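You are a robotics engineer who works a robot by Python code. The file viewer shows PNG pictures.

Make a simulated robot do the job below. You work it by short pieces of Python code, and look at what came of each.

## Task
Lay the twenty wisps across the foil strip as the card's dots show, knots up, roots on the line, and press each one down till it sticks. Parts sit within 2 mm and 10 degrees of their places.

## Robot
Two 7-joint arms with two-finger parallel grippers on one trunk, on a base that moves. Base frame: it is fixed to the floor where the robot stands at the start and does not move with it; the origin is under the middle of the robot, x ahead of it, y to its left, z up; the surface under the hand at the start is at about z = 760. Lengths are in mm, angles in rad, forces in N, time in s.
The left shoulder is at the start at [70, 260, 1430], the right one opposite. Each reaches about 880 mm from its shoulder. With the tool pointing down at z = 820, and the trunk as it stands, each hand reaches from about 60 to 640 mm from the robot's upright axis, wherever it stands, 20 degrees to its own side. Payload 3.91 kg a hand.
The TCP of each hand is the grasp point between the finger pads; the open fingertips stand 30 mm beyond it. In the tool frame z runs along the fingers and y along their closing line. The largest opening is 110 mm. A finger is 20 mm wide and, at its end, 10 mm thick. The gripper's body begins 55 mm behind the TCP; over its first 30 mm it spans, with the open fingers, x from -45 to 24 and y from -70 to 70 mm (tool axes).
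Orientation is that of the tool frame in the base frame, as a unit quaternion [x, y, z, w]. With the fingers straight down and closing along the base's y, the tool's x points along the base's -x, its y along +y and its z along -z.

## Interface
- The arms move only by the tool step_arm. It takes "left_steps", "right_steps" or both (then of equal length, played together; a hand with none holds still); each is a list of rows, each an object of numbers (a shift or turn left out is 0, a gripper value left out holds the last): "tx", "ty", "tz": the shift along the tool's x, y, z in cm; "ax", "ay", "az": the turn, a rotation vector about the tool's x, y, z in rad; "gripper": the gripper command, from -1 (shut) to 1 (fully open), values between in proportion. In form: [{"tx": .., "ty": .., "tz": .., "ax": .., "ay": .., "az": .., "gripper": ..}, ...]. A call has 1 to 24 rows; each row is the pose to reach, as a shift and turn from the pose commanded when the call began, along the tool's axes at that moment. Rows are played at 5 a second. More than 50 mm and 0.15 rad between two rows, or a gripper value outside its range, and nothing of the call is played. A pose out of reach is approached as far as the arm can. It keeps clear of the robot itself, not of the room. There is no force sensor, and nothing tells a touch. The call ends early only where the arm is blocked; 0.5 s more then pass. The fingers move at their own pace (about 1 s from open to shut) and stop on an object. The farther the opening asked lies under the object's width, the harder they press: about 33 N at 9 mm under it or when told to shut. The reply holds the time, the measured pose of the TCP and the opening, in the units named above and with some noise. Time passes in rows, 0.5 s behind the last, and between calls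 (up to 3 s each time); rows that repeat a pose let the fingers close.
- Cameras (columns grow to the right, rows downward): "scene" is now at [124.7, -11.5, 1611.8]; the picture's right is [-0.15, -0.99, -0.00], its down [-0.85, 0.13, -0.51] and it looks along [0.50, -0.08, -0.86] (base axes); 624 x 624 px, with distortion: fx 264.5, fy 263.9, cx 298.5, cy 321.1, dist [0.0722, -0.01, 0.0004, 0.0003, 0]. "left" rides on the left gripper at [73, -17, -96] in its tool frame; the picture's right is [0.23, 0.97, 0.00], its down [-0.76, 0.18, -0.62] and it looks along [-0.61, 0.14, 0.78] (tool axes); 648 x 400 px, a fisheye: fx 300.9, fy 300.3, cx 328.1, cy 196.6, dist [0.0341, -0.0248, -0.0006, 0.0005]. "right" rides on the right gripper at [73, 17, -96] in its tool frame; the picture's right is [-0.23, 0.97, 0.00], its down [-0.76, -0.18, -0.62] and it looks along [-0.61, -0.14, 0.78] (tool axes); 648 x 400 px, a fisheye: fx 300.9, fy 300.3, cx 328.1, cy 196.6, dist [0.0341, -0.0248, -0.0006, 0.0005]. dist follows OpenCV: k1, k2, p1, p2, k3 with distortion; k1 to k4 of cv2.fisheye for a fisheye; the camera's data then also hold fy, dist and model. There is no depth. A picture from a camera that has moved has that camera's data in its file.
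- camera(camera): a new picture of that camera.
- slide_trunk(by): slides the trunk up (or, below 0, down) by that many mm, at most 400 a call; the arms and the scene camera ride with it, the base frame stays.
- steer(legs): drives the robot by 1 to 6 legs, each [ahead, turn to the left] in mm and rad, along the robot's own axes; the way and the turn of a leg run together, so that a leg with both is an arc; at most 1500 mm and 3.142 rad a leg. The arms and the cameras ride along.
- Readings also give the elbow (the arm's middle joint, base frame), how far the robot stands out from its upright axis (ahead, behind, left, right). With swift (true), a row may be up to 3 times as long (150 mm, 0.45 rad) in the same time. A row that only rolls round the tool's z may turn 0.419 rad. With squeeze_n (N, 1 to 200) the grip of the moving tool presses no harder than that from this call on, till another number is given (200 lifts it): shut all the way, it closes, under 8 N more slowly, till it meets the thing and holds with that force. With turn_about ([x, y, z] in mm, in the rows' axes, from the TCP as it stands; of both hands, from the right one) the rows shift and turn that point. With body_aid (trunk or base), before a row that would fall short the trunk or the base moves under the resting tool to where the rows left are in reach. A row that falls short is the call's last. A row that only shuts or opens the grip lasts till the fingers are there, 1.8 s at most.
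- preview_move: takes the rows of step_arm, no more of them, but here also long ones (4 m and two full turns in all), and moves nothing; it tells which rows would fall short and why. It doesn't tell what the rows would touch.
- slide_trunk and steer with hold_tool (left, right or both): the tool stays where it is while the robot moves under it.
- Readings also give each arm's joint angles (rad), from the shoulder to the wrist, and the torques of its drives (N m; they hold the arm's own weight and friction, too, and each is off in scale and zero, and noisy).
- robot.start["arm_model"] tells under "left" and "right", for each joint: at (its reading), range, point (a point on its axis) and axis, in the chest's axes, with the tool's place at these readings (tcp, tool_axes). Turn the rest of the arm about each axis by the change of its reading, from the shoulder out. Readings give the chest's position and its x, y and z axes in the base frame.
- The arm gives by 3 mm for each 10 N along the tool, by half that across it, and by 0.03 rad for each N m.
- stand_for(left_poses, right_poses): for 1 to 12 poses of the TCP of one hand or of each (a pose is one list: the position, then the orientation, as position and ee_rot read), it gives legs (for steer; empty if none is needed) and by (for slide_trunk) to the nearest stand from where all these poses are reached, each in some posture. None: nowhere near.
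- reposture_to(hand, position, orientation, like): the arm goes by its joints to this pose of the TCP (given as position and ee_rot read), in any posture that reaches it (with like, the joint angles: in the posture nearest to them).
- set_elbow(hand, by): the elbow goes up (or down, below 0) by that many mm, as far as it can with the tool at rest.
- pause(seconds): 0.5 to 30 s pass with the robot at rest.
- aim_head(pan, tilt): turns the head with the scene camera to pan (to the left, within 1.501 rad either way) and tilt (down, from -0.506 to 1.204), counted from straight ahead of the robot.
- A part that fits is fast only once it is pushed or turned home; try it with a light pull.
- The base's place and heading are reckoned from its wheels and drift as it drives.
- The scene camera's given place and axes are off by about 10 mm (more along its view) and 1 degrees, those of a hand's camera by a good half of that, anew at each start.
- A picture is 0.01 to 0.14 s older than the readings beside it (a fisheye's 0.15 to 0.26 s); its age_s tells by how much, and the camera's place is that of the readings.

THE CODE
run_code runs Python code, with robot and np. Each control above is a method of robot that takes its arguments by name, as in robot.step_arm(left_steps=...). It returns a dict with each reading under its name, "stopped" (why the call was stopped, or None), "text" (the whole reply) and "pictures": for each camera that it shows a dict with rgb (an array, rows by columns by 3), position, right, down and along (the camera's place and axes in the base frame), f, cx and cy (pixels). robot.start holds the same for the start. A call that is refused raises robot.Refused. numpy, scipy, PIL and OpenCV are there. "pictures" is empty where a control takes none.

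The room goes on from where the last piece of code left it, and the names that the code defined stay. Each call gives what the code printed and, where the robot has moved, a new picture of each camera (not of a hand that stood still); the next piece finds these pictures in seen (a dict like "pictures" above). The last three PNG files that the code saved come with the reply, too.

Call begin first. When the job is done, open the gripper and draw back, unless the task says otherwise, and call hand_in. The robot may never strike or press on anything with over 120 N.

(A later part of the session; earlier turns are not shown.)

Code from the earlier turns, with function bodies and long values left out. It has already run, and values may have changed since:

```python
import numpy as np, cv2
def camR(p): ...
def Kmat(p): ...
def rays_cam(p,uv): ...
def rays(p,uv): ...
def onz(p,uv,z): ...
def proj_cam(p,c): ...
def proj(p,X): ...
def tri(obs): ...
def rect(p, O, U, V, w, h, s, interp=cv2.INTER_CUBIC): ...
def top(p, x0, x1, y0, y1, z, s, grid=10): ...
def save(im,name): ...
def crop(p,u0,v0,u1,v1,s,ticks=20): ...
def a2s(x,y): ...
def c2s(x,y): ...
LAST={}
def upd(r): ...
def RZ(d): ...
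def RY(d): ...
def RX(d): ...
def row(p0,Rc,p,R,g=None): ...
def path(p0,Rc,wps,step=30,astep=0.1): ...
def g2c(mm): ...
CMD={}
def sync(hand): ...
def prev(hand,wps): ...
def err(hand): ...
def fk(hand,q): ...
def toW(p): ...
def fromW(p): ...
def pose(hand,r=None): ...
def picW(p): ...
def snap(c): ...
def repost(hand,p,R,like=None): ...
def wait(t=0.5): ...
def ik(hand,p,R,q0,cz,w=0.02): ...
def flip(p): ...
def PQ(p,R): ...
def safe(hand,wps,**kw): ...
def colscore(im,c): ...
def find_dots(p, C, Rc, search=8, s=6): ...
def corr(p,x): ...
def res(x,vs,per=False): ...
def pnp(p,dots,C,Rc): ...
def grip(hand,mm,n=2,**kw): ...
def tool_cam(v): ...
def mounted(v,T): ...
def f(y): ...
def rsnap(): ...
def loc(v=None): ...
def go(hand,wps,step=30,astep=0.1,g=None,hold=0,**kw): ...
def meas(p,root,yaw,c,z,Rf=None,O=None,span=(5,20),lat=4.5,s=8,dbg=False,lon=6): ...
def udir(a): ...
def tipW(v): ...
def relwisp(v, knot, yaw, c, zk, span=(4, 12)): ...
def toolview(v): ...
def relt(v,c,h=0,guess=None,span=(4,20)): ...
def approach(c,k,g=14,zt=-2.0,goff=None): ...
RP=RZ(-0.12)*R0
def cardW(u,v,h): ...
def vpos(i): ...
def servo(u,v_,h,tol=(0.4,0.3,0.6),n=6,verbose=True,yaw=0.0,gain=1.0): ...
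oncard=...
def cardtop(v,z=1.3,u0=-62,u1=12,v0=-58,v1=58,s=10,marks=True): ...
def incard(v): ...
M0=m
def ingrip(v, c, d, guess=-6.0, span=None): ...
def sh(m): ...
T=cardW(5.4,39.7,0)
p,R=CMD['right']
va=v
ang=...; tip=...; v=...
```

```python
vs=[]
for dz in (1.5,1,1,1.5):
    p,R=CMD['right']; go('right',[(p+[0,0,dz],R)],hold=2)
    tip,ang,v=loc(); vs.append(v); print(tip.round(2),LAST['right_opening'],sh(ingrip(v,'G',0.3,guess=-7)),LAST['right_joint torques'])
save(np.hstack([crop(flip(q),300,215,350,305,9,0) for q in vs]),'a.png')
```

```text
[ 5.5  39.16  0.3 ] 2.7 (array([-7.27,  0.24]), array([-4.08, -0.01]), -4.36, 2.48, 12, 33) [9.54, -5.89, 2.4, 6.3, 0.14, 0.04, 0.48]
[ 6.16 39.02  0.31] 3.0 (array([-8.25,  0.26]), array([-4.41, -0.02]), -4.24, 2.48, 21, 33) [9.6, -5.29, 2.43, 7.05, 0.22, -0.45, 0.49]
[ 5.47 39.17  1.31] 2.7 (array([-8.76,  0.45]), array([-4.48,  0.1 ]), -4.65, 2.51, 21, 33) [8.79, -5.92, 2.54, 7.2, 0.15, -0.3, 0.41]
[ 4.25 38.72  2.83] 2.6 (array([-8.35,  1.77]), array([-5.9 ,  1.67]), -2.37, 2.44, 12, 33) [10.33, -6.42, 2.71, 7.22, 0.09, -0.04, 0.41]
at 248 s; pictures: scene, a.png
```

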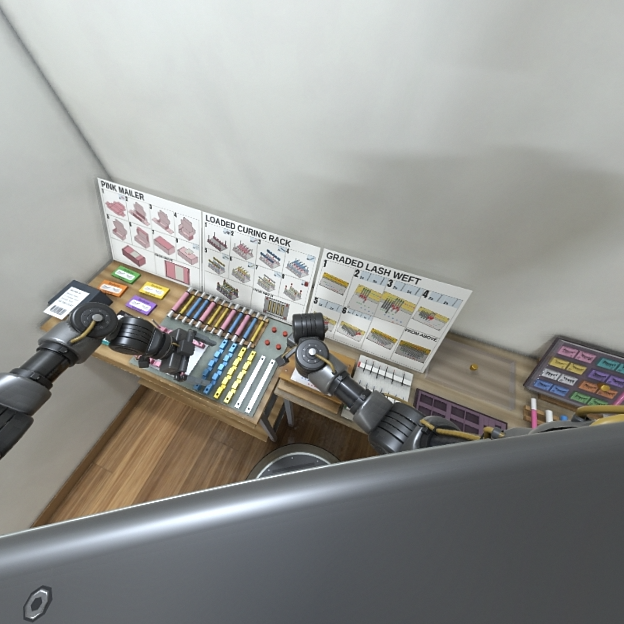

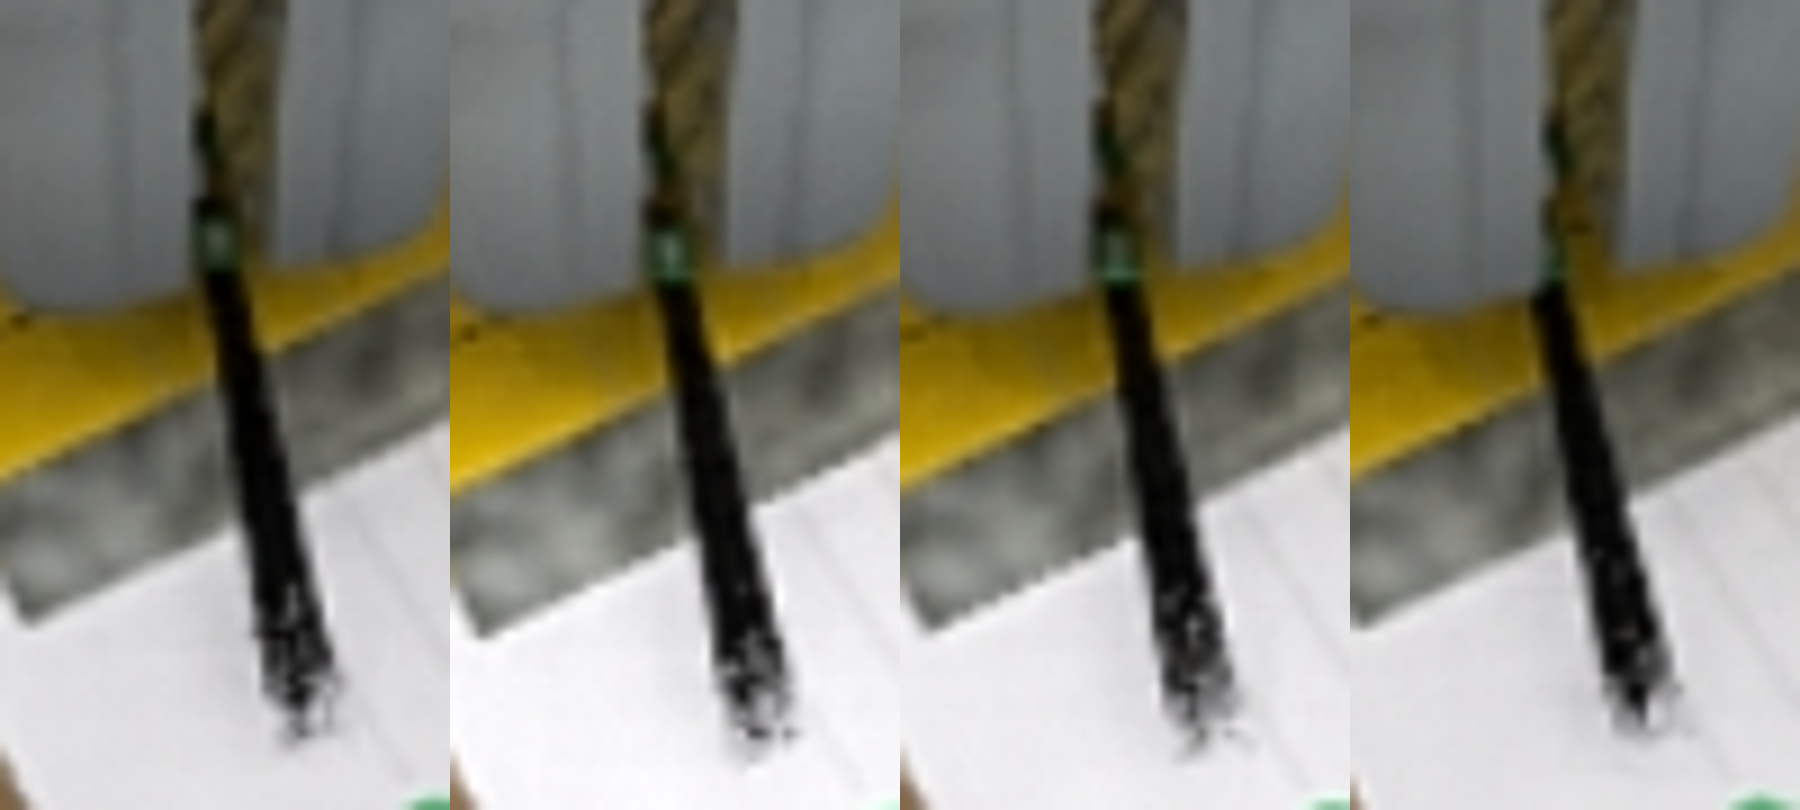

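```python
grip('right',10,2,squeeze_n=200)
T=cardW(4.2,40.7,0)
go('right',[(T+[0,0,5],RZ(-7)*RX(-0.2)*RP)],hold=2)
tip,ang,v=servo(4.2,40.7,2.5,tol=(0.5,0.7,1.0),gain=0.7,yaw=-7)
print(sh(oncard(v,0,guess=(1.0,41.0,-16))))
def rest(hmax,pre=0.8,n=4):
    tip,ang,v=loc()
    for i in range(n):
        p,R=CMD['right']; go('right',[(p-[0,0,max(tip[2]-0.2,0)+pre],R)],hold=2)
        tip,ang,v=loc(); print('  rest',tip.round(2),ang.round(2),LAST['right_joint torques'])
        if tip[2]<hmax: break
    return tip,ang,v
tip,ang,v=rest(0.35)
vs=[]
for dv in (3.5,1.5,1.5):
    p,R=CMD['right']; go('right',[(p+[0,dv,0],R)],step=1.0,hold=2)
    tip,ang,v=loc(); vs.append(v); print(CMD['right'][0].round(1),tip.round(2),LAST['right_opening'],LAST['right_joint torques'])
save(np.hstack([cardtop(v,u0=-36,v0=30,s=20) for v in vs]),'a.png')
```

```text
tip [ 4.1  40.64  4.94] [ 0.18  0.25 -7.53] 34 0.06
  tip [ 3.88 41.3   4.87] [ 0.2   0.29 -6.99] 34 0.08
  tip [ 4.48 40.54  1.87] [ 0.21  0.29 -6.52] 34 0.07
(array([-1.87, 41.76]), array([ 1.56, 40.68]), -17.5, 2.49, 18, 33)
  rest [ 4.4  40.78  0.32] [ 0.24  0.27 -6.52] [9.05, -5.85, 1.98, 7.21, 0.1, -0.05, 0.46]
[411.9 160.6 862.6] [ 4.5  42.37  0.29] 8.6 [9.06, -7.64, 1.8, 6.83, -0.12, 0.1, 0.45]
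[411.9 162.1 862.6] [ 4.29 44.22  0.28] 8.9 [10.22, -8.14, 1.79, 6.81, -0.15, 0.41, 0.4]
[411.9 163.6 862.6] [ 4.31 44.83  0.34] 9.0 [11.34, -8.8, 1.59, 7.04, -0.16, 0.53, 0.43]
at 254 s; pictures: scene, right, a.png
```

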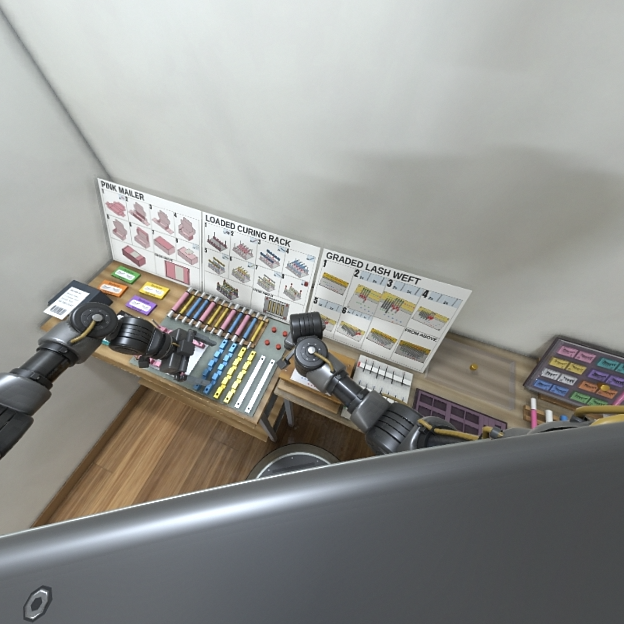

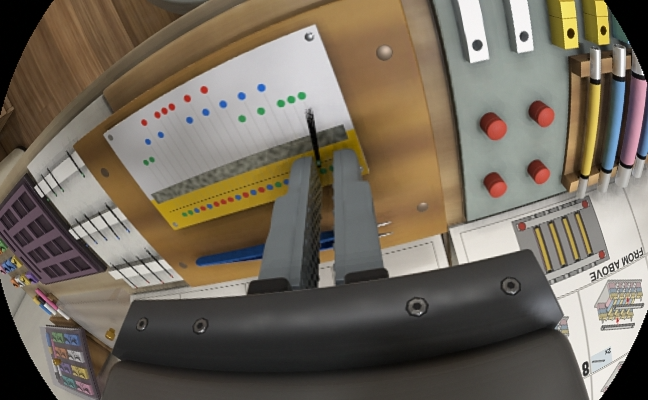

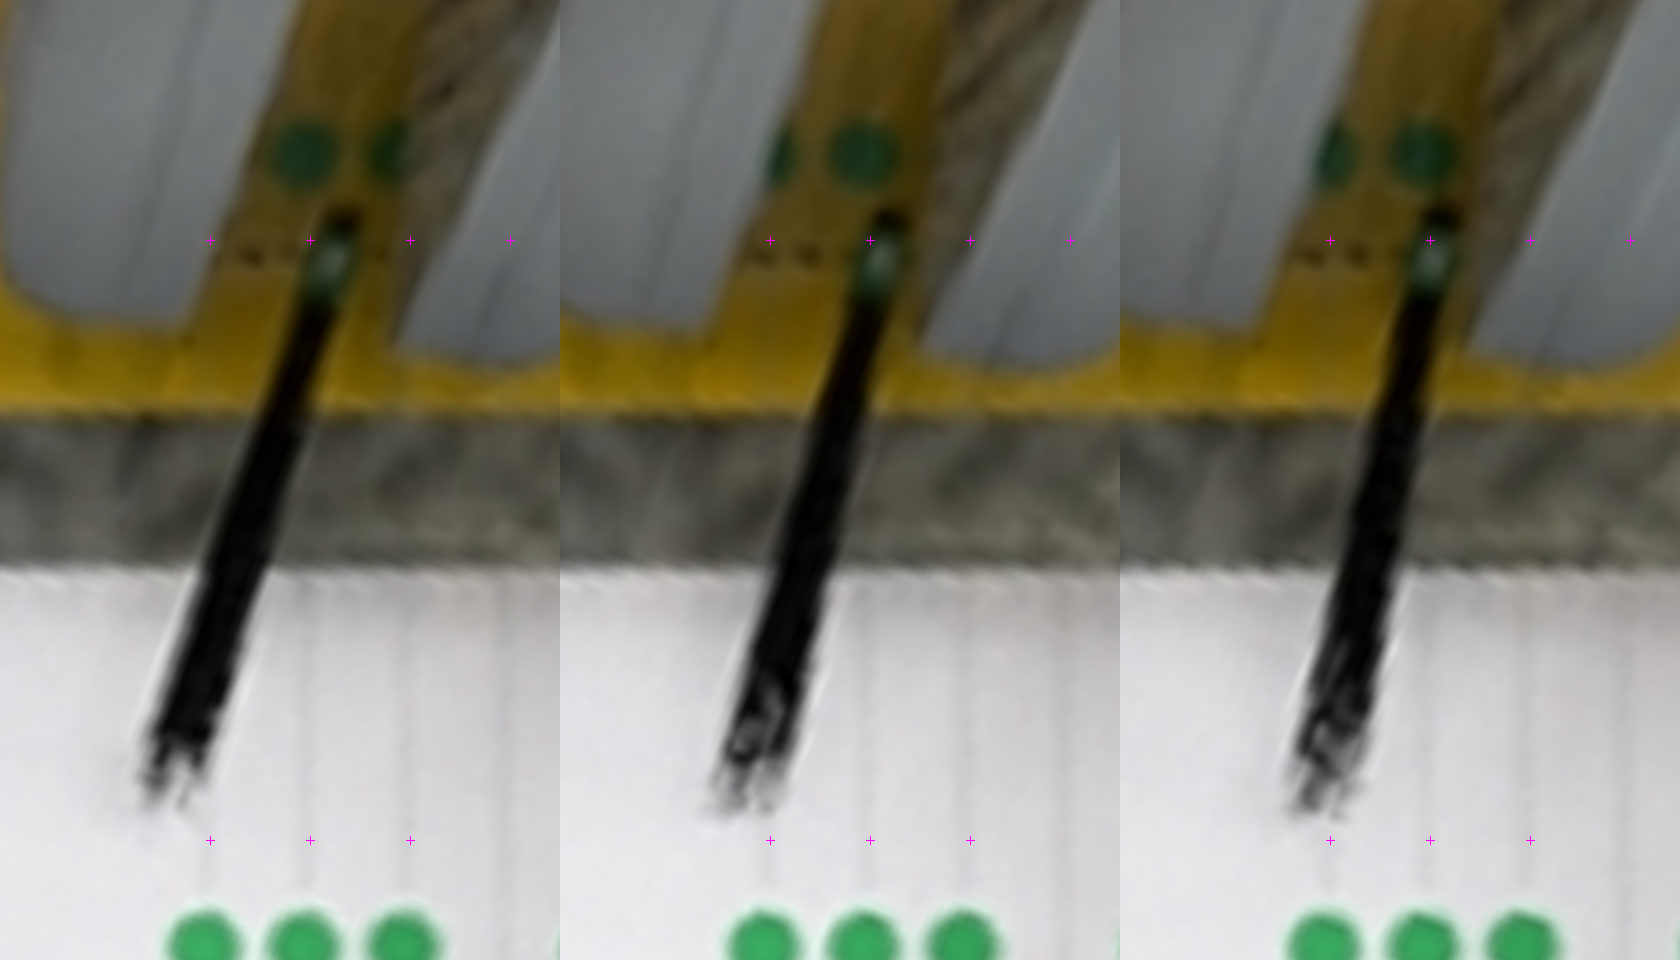

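```python
vs=[]
for dv in (1.2,1.2,1.2):
    p,R=CMD['right']; go('right',[(p+[0,dv,0],R)],step=1.0,hold=2)
    tip,ang,v=loc(); vs.append(v); print(CMD['right'][0].round(1),tip.round(2),ang.round(2),LAST['right_opening'],LAST['right_joint torques'])
    if tip[2]>0.9: break
save(np.hstack([cardtop(v,u0=-36,v0=30,s=20) for v in vs]),'a.png')
```

```text
[411.9 164.8 862.6] [ 4.31 45.51  0.37] [-0.03  0.2  -6.55] 9.2 [10.98, -9.81, 1.17, 7.41, -0.37, 0.6, 0.41]
[411.9 166.  862.6] [ 4.3  45.62  0.38] [-0.11  0.21 -6.54] 9.3 [11.17, -10.83, 1.36, 7.31, -0.39, 0.74, 0.37]
[411.9 167.2 862.6] [ 4.54 50.62  0.35] [ 0.07  0.23 -6.47] 9.2 [8.73, -6.6, 2.47, 6.54, 0.03, -0.08, 0.42]
at 257 s; pictures: scene, right, a.png
```

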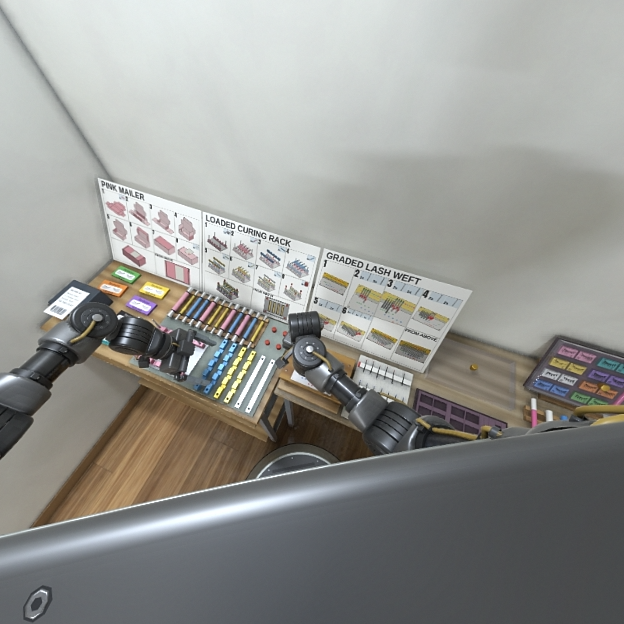

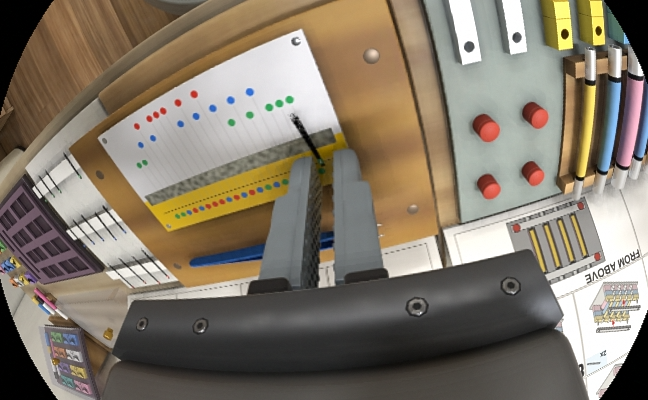

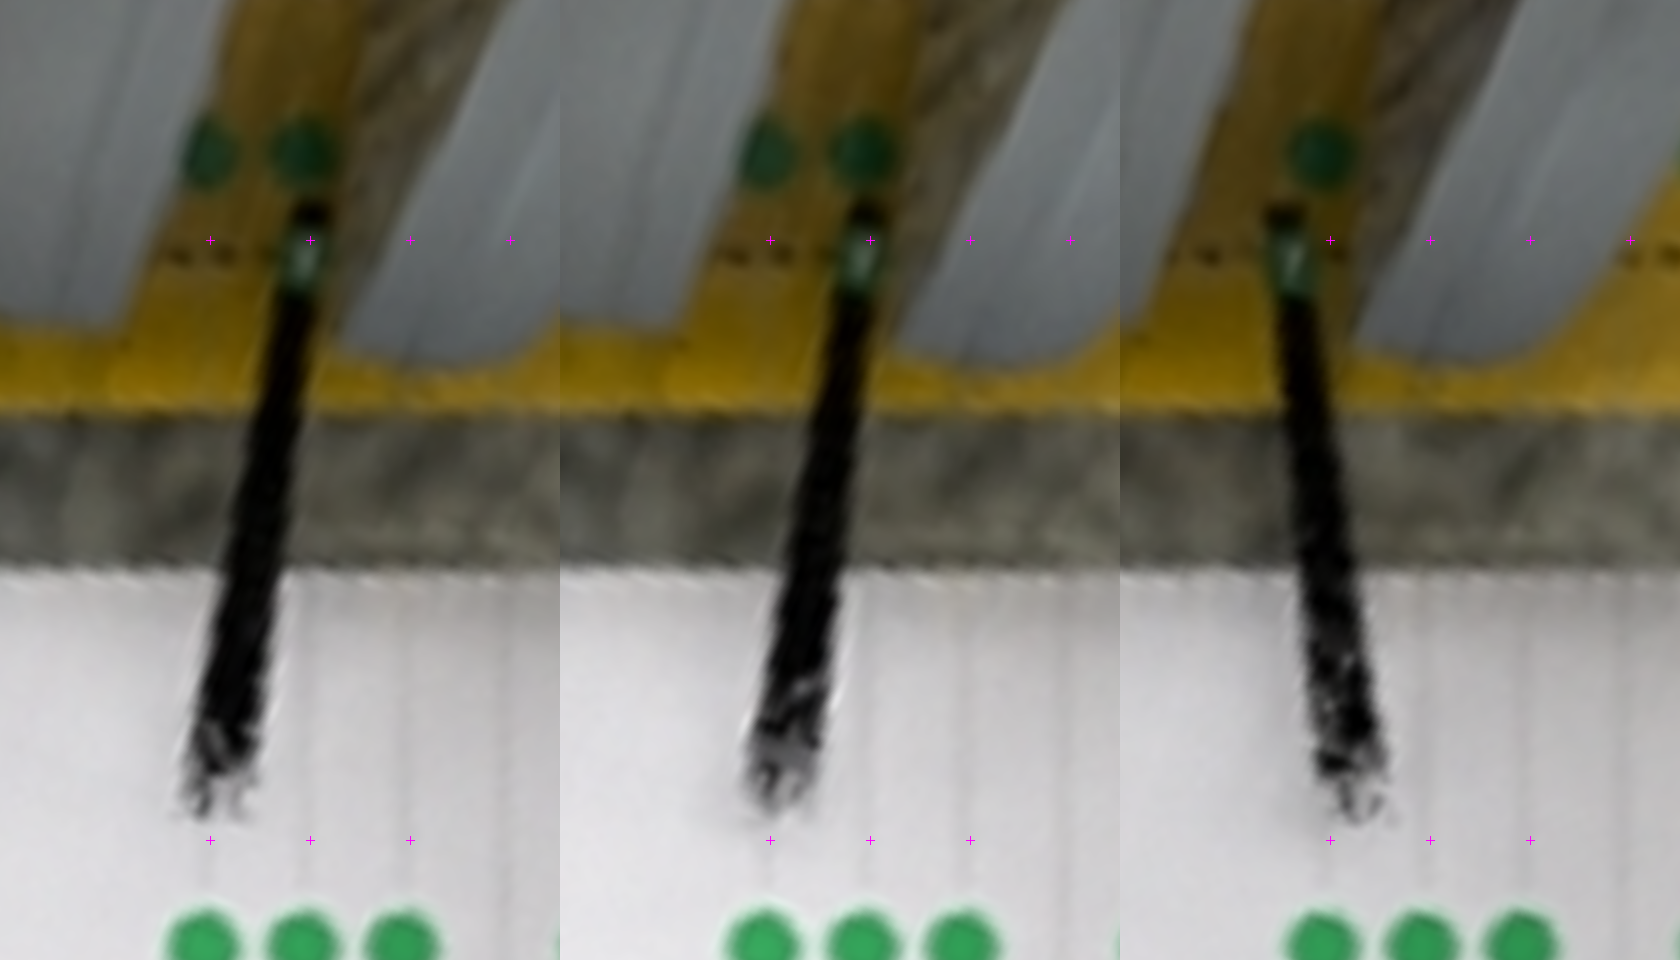

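```python
p,R=CMD['right']; go('right',[(p+[0,-1.0,5],R)],hold=1); grip('right',14,2)
tip,ang,v=loc(); m=oncard(v,0,guess=(1.5,49.7,7)); print(sh(m))
T=cardW(3.9,49.7,0)
go('right',[(T+[0,0,4],RZ(3)*RX(-0.2)*RP)],hold=2,g=10)
tip,ang,v=servo(3.9,49.7,2.5,tol=(0.5,0.6,1.2),gain=0.7,yaw=3)
tip,ang,v=rest(0.45,pre=0.5); va=v
print(grip('right',2.7,1,squeeze_n=4)); wait(1.0); tip,ang,v=loc(); print(tip.round(2),LAST['right_opening'],LAST['right_joint torques'],sh(ingrip(v,'G',0.3,guess=-6))); vb=v
p,R=CMD['right']; go('right',[(p+[0,0,5],R)],hold=2)
tip,ang,v=loc(); print(tip.round(2),LAST['right_opening'],sh(ingrip(v,'G',0.3,guess=-6)))
save(np.hstack([crop(flip(q),295,215,355,305,9,0) for q in (va,vb,v)]),'a.png')
```

```text
(array([-1.39, 49.55]), array([ 1.83, 49.95]), 7.18, 2.29, 19, 33)
  tip [ 3.94 50.08  4.4 ] [0.18 0.22 2.4 ] 36 0.06
  tip [ 4.15 50.26  4.26] [0.24 0.14 3.09] 36 0.05
  tip [ 3.51 49.26  2.06] [0.2  0.26 3.47] 36 0.05
  rest [ 4.39 49.33  0.21] [0.14 0.23 3.47] [8.69, -5.7, 2.12, 7.31, 0.18, -0.16, 0.5]
4.0
[ 4.08 49.42  0.3 ] 4.0 [7.81, -6.41, 2.14, 6.47, 0.09, -0.3, 0.43] (array([-5.49,  0.36]), array([-2.14,  0.36]), 0.02, 2.65, 12, 33)
[ 4.19 49.56  2.86] 4.0 (array([-6.94,  0.68]), array([-3.94,  0.69]), 0.29, 2.51, 14, 33)
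at 264 s; pictures: scene, right, a.png
```

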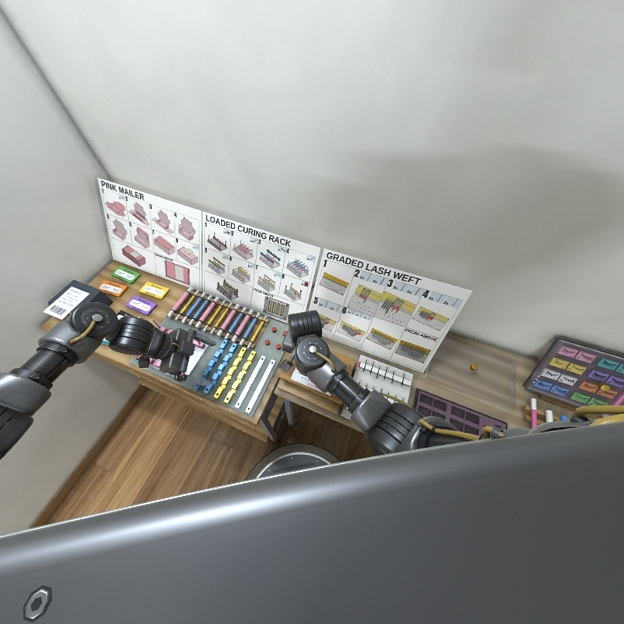

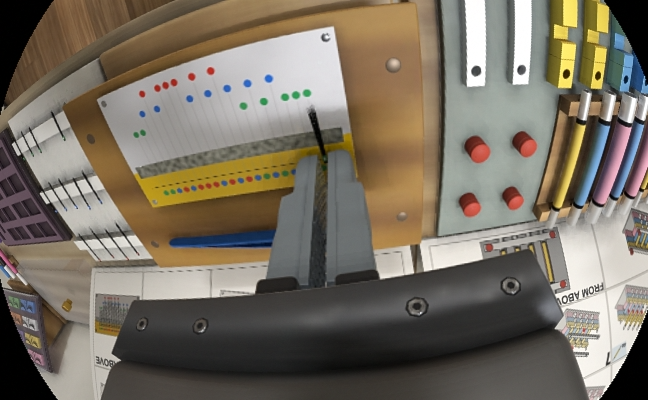

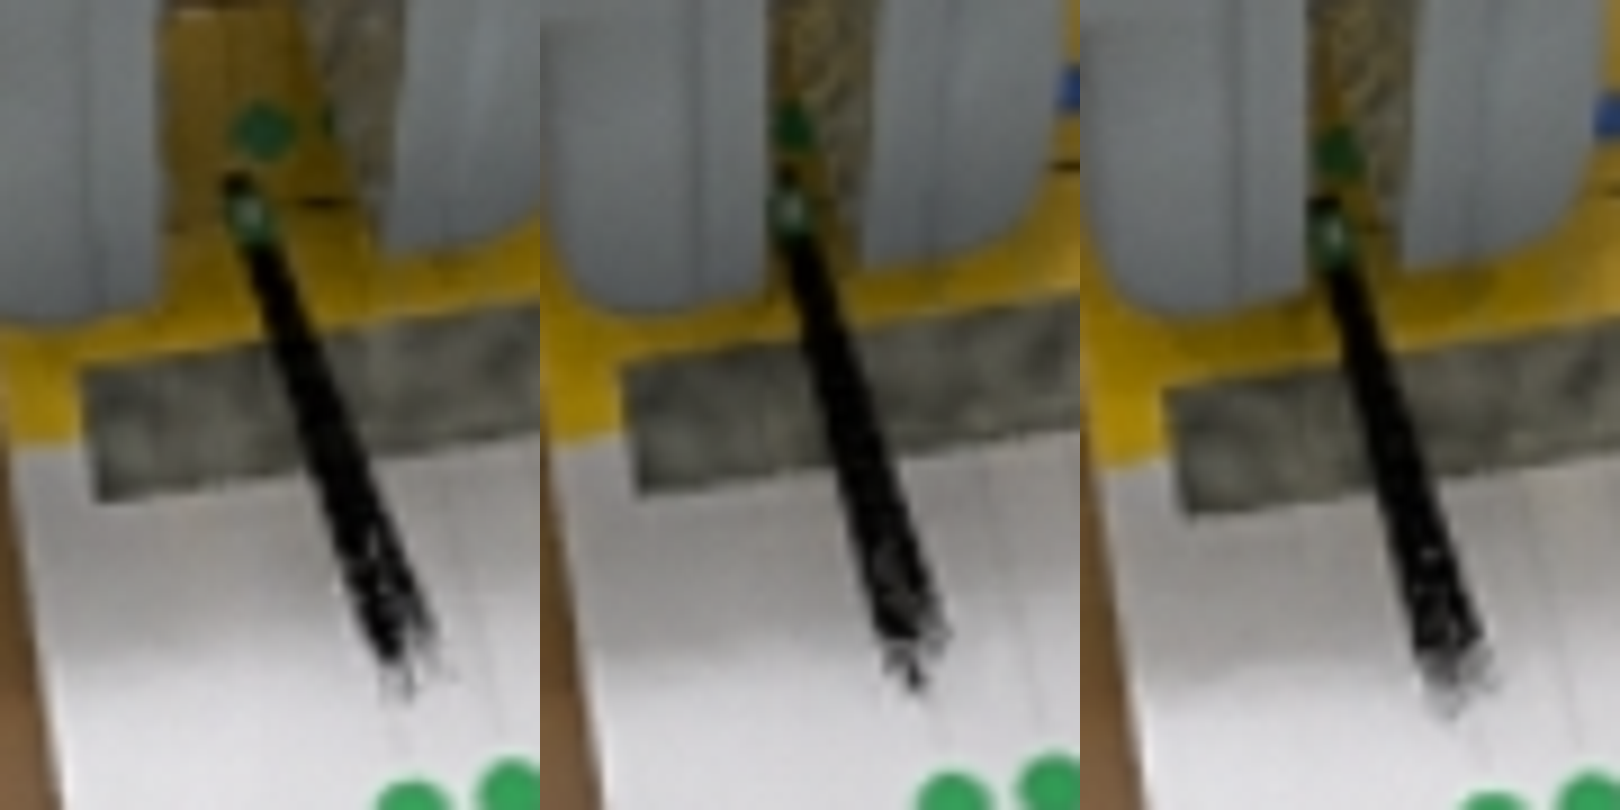

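```python
print(grip('right',8,3,squeeze_n=200))
tip,ang,v=servo(3.9,49.7,2.5,tol=(0.6,0.6,1.2),gain=0.7,yaw=3)
tip,ang,v=rest(0.45,pre=1.5); va=v; print(LAST['right_opening'])
print(grip('right',2.7,2)); wait(0.5); tip,ang,v=loc(); print(tip.round(2),LAST['right_opening'],LAST['right_joint torques'],sh(ingrip(v,'G',0.3,guess=-6))); vb=v
p,R=CMD['right']; go('right',[(p+[0,0,7],R)],hold=2)
tip,ang,v=loc(); print(tip.round(2),LAST['right_opening'],sh(ingrip(v,'G',0.3,guess=-6)))
save(np.hstack([crop(flip(q),295,215,355,305,9,0) for q in (va,vb,v)]),'a.png')
```

```text
7.2
  tip [ 4.1  49.79  3.85] [0.26 0.06 3.45] 36 0.06
  tip [ 4.05 49.78  3.79] [0.24 0.06 3.46] 37 0.06
  tip [ 4.08 49.86  2.56] [0.18 0.17 2.95] 37 0.04
  rest [ 4.46 49.25  0.33] [0.2  0.06 2.74] [8.53, -5.53, 2.05, 6.83, 0.13, 0.0, 0.42]
7.2
2.4
[ 4.23 49.64  0.23] 2.6 [8.2, -5.88, 2.17, 5.92, 0.11, 0.01, 0.45] (array([-5.63,  0.26]), array([-2.73,  0.3 ]), 0.68, 2.59, 11, 33)
[ 4.4  49.86  3.8 ] 2.6 (array([-3.23,  0.19]), array([-1.03,  0.2 ]), 0.12, 2.5, 12, 33)
at 269 s; pictures: scene, a.png
```

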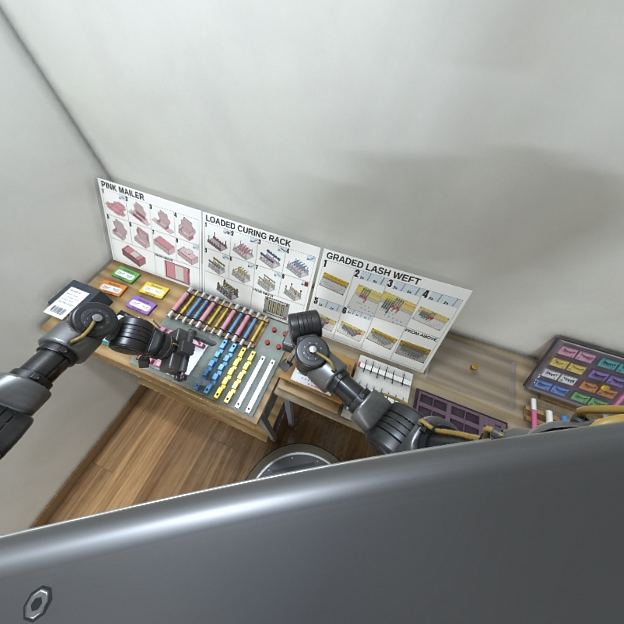

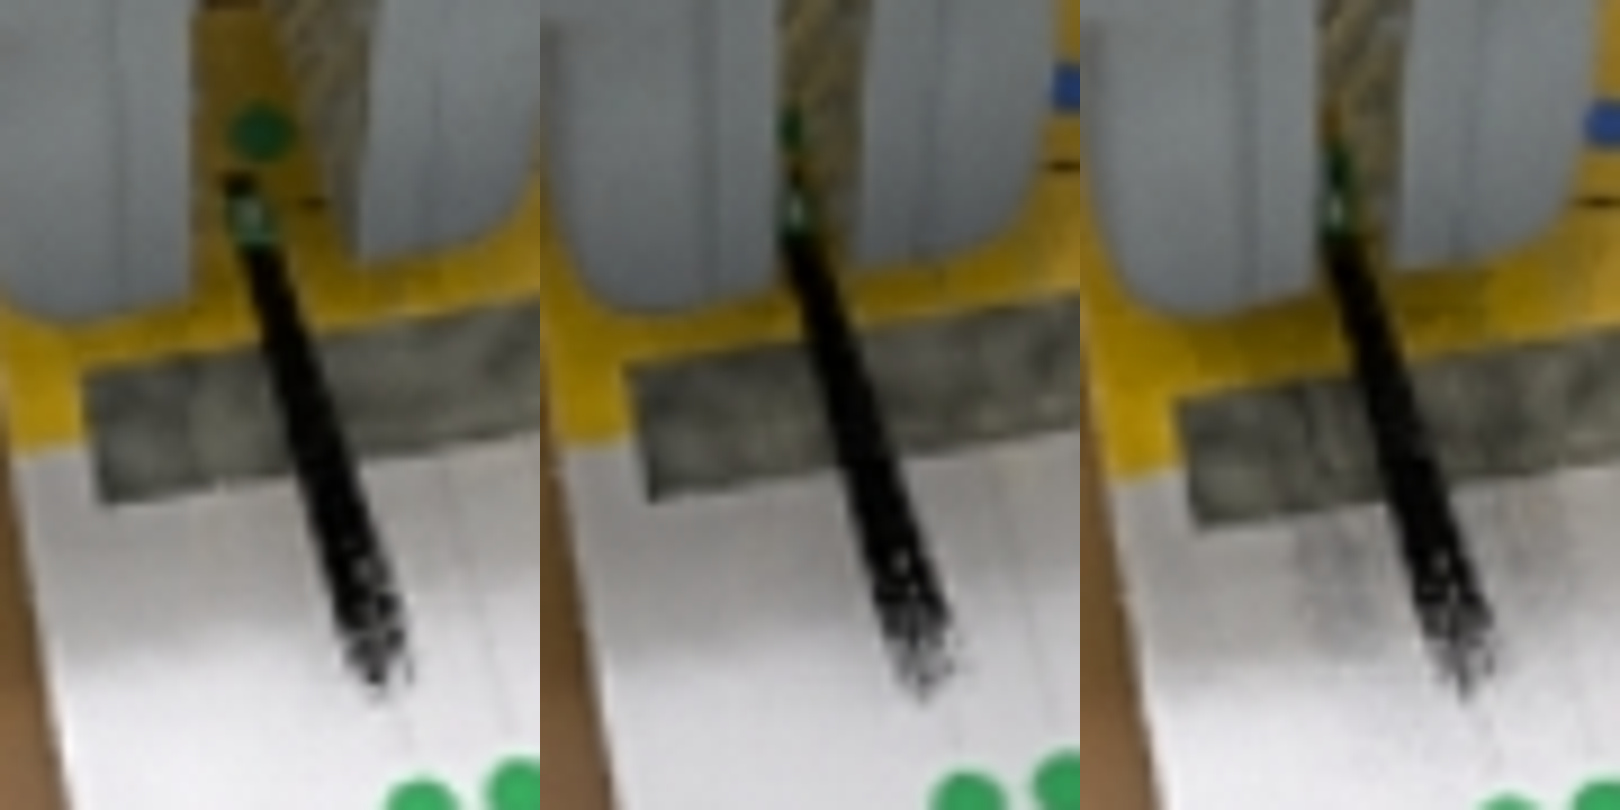

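```python
tip,ang,v=servo(2.8,47.25,2.0,tol=(0.4,0.3,1.2),gain=0.7,yaw=-0.3,n=8)
tip,ang,v=rest(0.5,pre=0.3)
print(tip)
if abs(tip[0]-2.8)<0.7 and abs(tip[1]-47.25)<0.6:
    print(grip('right',10,2)); p,R=CMD['right']; go('right',[(p+[0,0,7],R)],hold=1); grip('right',24,3)
    tip,ang,v=loc(); print(tip.round(2),sh(oncard(v,0)))
    save(cardtop(v,u0=-42,v0=20,s=20),'a.png')
```

```text
tip [ 4.4  49.86  3.8 ] [0.2  0.15 2.72] 36 0.04
  tip [ 4.02 49.38  5.41] [0.11 0.   2.58] 8 0.03
Traceback (most recent call last):
  File "code68", line 2, in <module>
    tip,ang,v=servo(2.8,47.25,2.0,tol=(0.4,0.3,1.2),gain=0.7,yaw=-0.3,n=8)
              ~~~~~^^^^^^^^^^^^^^^^^^^^^^^^^^^^^^^^^^^^^^^^^^^^^^^^^^^^^^^
  File "code49", line 9, in servo
    assert v['nd']>=12 and v['e']<0.3
           ^^^^^^^^^^^^^^^^^^^^^^^^^^
AssertionError
at 269 s; pictures: scene
```

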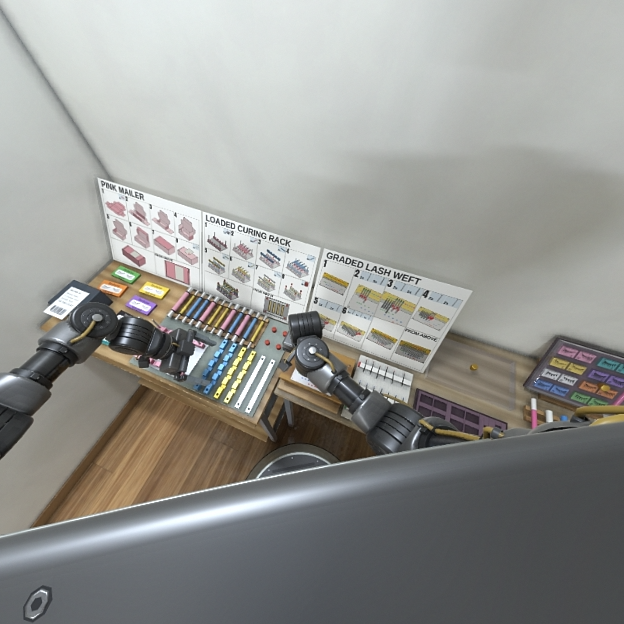

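```python
_loc0=loc
def loc(v=None,w=0.5):
    if v is None and w: wait(w)
    return _loc0(v)
tip,ang,v=servo(2.8,47.25,2.0,tol=(0.4,0.3,1.2),gain=0.7,yaw=-0.3,n=8)
tip,ang,v=rest(0.5,pre=0.3)
print(tip)
if abs(tip[0]-2.8)<0.7 and abs(tip[1]-47.25)<0.6:
    print(grip('right',10,2)); p,R=CMD['right']; go('right',[(p+[0,0,7],R)],hold=1); grip('right',24,3)
    tip,ang,v=loc(); print(tip.round(2),sh(oncard(v,0)))
    save(cardtop(v,u0=-42,v0=20,s=20),'a.png')
```

```text
tip [ 2.37 47.86  4.41] [ 0.17  0.12 -0.26] 35 0.04
  tip [ 3.11 47.2   2.74] [ 0.18  0.13 -0.26] 35 0.05
  rest [ 3.17 47.38  0.25] [ 0.18  0.1  -0.26] [8.99, -6.19, 2.46, 7.1, 0.11, -0.07, 0.43]
[ 3.17002298 47.37625479  0.24965331]
9.1
[ 2.71 47.25  6.25] (array([-2.05, 47.67]), array([ 1.1 , 47.68]), 0.21, 2.52, 26, 33)
at 276 s; pictures: scene, right, a.png
```

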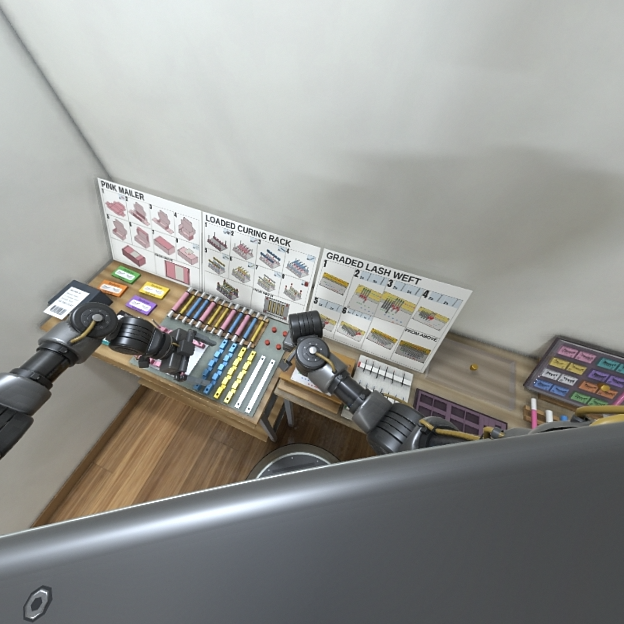

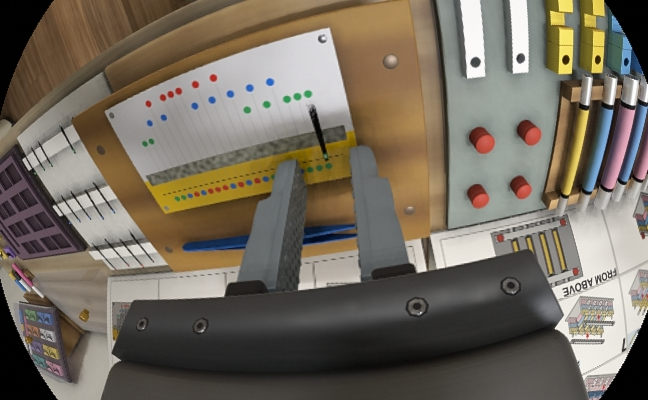

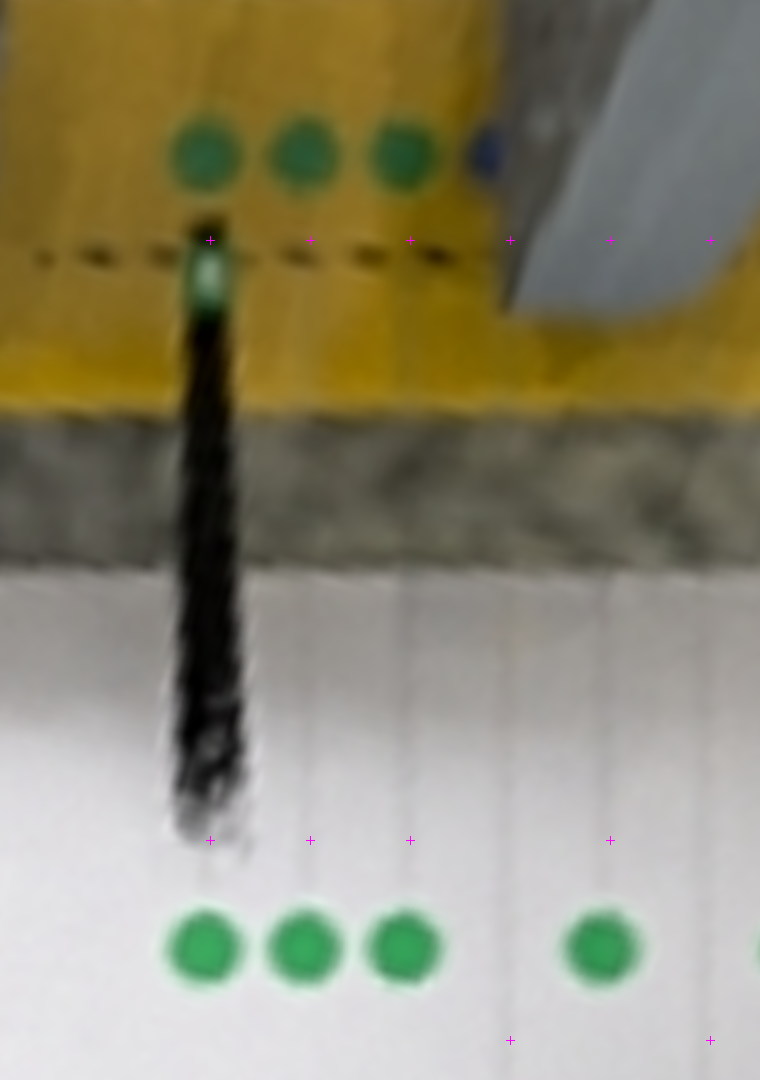

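```python
PG=24.; PROLL=1.5
def press(i,vw=None,over=3.5,verbose=False):
    vw=vpos(i) if vw is None else vw
    g=LAST['right_opening']
    vt=vw+2.6+g/2     # finger centre, so that the wisp lies 2.6 mm inside the right fingertip
    R=RX(PROLL)*RP; hc=(g/2+2.6)*np.sin(np.radians(PROLL))
    T=cardW(-12,vt,0)
    go('right',[(T+[0,0,6],R)],hold=1)
    tip,ang,v=servo(-12,vt,4.0,tol=(1.0,0.5,1.2),gain=0.75,verbose=verbose)
    t0=np.array(LAST['right_joint torques'])
    p,Rr=CMD['right']; go('right',[(p-[0,0,tip[2]-hc-1.4+over],Rr)],step=1.5,hold=3)
    for k in range(3):
        tip,ang,v=loc(w=0.8); dt=np.array(LAST['right_joint torques'])-t0
        F=force(dt)
        print('  press',i,'tip',(tip-[0,vt,hc]).round(2),ang.round(1),'F',F.round(1))
        if F[2]>8: break
        p,Rr=CMD['right']; go('right',[(p-[0,0,1.2],Rr)],hold=2)
    p,Rr=CMD['right']; go('right',[(p+[0,0,over+8],Rr)],step=3,hold=1)
    return v,F
HEAD=np.degrees(np.arctan2(0.7344,0.6788))-15.16
def force(dt):
    # force on the tool (work frame) from the change of joint torques
    q=np.array(LAST['right_joint angles']); t0_,_,_=fk('right',q)
    def tipf(q): t,M,_=fk('right',q); return t+M[:,2]*30
    J=np.array([(tipf(q+1e-4*np.eye(7)[k])-tipf(q))/1e-4/1000 for k in range(7)])
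    w=np.array([1/.35,1/.35,1/.3,1/.25,1/.1,1/.15,1/.1])
    return RZ(HEAD).apply(np.linalg.lstsq(J*w[:,None],-dt*w,rcond=None)[0])
vp,F=press(0,47.65,verbose=True)
T=cardW(-5,vpos(0),0); go('right',[(T+[0,0,10],RP)],hold=1)
tip,ang,v=loc(); m=oncard(v,0); print(sh(m))
save(np.hstack([cardtop(q,u0=-42,v0=20,v1=70,s=15) for q in (vp,v)]),'a.png')
```

```text
tip [-11.55  63.73   5.72] [ 1.68  0.27 -0.24] 33 0.05
  tip [-11.72  63.5    4.79] [ 1.68  0.25 -0.2 ] 33 0.05
  tip [-12.12  62.25   3.62] [ 1.68  0.24 -0.21] 33 0.05
  press 0 tip [-11.69  -0.53   1.2 ] [ 1.5  0.2 -0.2] F [-0.1 -2.2  7.5]
  press 0 tip [-11.69  -0.5    1.05] [ 1.5  0.2 -0.2] F [-0.5 -2.8 11.5]
(array([-2.07, 47.78]), array([ 0.83, 47.8 ]), 0.38, 2.45, 19, 33)
at 285 s; pictures: scene, right, a.png
```

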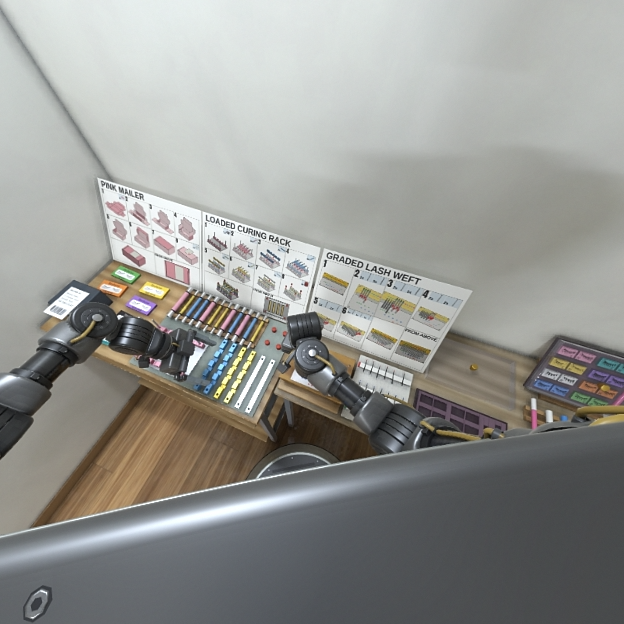

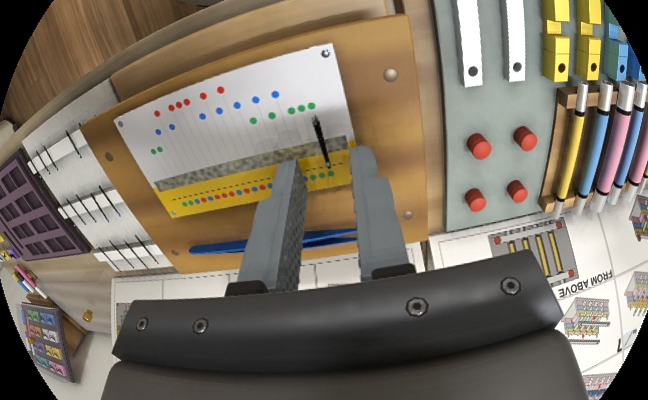

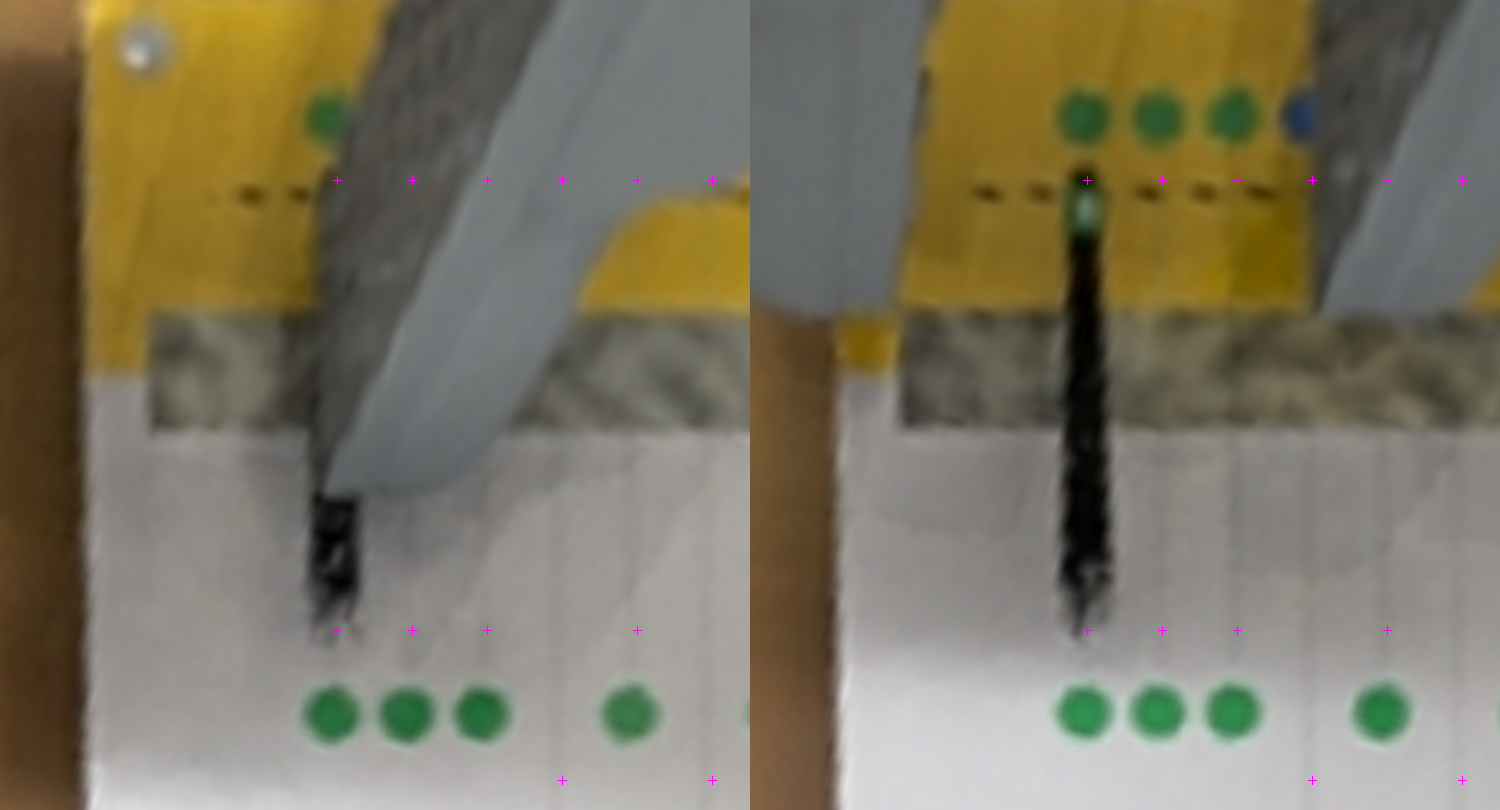

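```python
def tug(i,m0,verbose=False):
    grip('right',50,3); g=LAST['right_opening']; roll=1.8
    vw=m0['knot'][1]
    vt=vw-1.5-1.5+g/2; hc=g/2*np.sin(np.radians(roll)); R=RX(roll)*RP
    T=cardW(3.8,vt,0)
    go('right',[(T+[0,0,7],R)],hold=1)
    tip,ang,v=servo(3.8,vt,hc+3.2,tol=(0.8,0.5,1.2),gain=0.75,verbose=verbose)
    for k in range(4):
        p,Rr=CMD['right']; go('right',[(p-[0,0,max(tip[2]-hc-0.45,0.3)],Rr)],hold=1)
        tip,ang,v=loc()
        if tip[2]-hc<0.8: break
    t0=np.array(LAST['right_joint torques']); tot=0
    for k in range(6):
        pen=tip[1]-g/2-(vw-1.5)
        if verbose: print('  tug pen',round(pen,2),'h',round(tip[2]-hc,2),force(np.array(LAST['right_joint torques'])-t0).round(1))
        if pen>0.7: break
        d=min(1.5,1.1-pen); tot+=d
        p,Rr=CMD['right']; go('right',[(p+[0,d,0],Rr)],hold=1); tip,ang,v=loc()
        if abs(force(np.array(LAST['right_joint torques'])-t0)[1])>4.5: break
    pen=tip[1]-g/2-(vw-1.5); F=force(np.array(LAST['right_joint torques'])-t0); m1=oncard(v,i); v1=v; h=tip[2]-hc
    p,Rr=CMD['right']; go('right',[(p+[0,-tot-0.5,0],Rr),(p+[0,-tot-0.5,8],Rr)],step=3,hold=1)
    tip,ang,v=loc(); m2=oncard(v,i)
    print('  tug',i,'pen %.2f h %.2f Fy %.1f'%(pen,h,F[1]),'knot v before/during/after',round(vw,2),None if m1 is None else round(m1['knot'][1],2),round(m2['knot'][1],2),'yaw',round(m0['yaw'],1),None if m1 is None else round(m1['yaw'],1),round(m2['yaw'],1))
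    return v1,v,m2
v1,v2,m2=tug(0,m,True)
save(np.hstack([cardtop(q,u0=-42,v0=20,v1=70,s=15) for q in (v1,v2)]),'a.png')
```

```text
tip [ 4.21 71.07  6.32] [ 2.13  0.02 -0.21] 35 0.04
  tip [ 4.22 70.72  5.23] [ 2.12  0.03 -0.22] 35 0.05
  tip [ 3.67 69.81  4.14] [ 2.11  0.04 -0.21] 35 0.08
  tug pen -1.44 h 0.61 [0. 0. 0.]
  tug pen -0.9 h 0.54 [-0.3 -3.   2.1]
  tug pen 0.23 h 0.5 [-1.2 -3.5 -0.1]
  tug 0 pen 0.61 h 0.42 Fy -5.3 knot v before/during/after 47.78 48.32 47.77 yaw 0.4 3.5 0.3
at 297 s; pictures: scene, right, a.png
```

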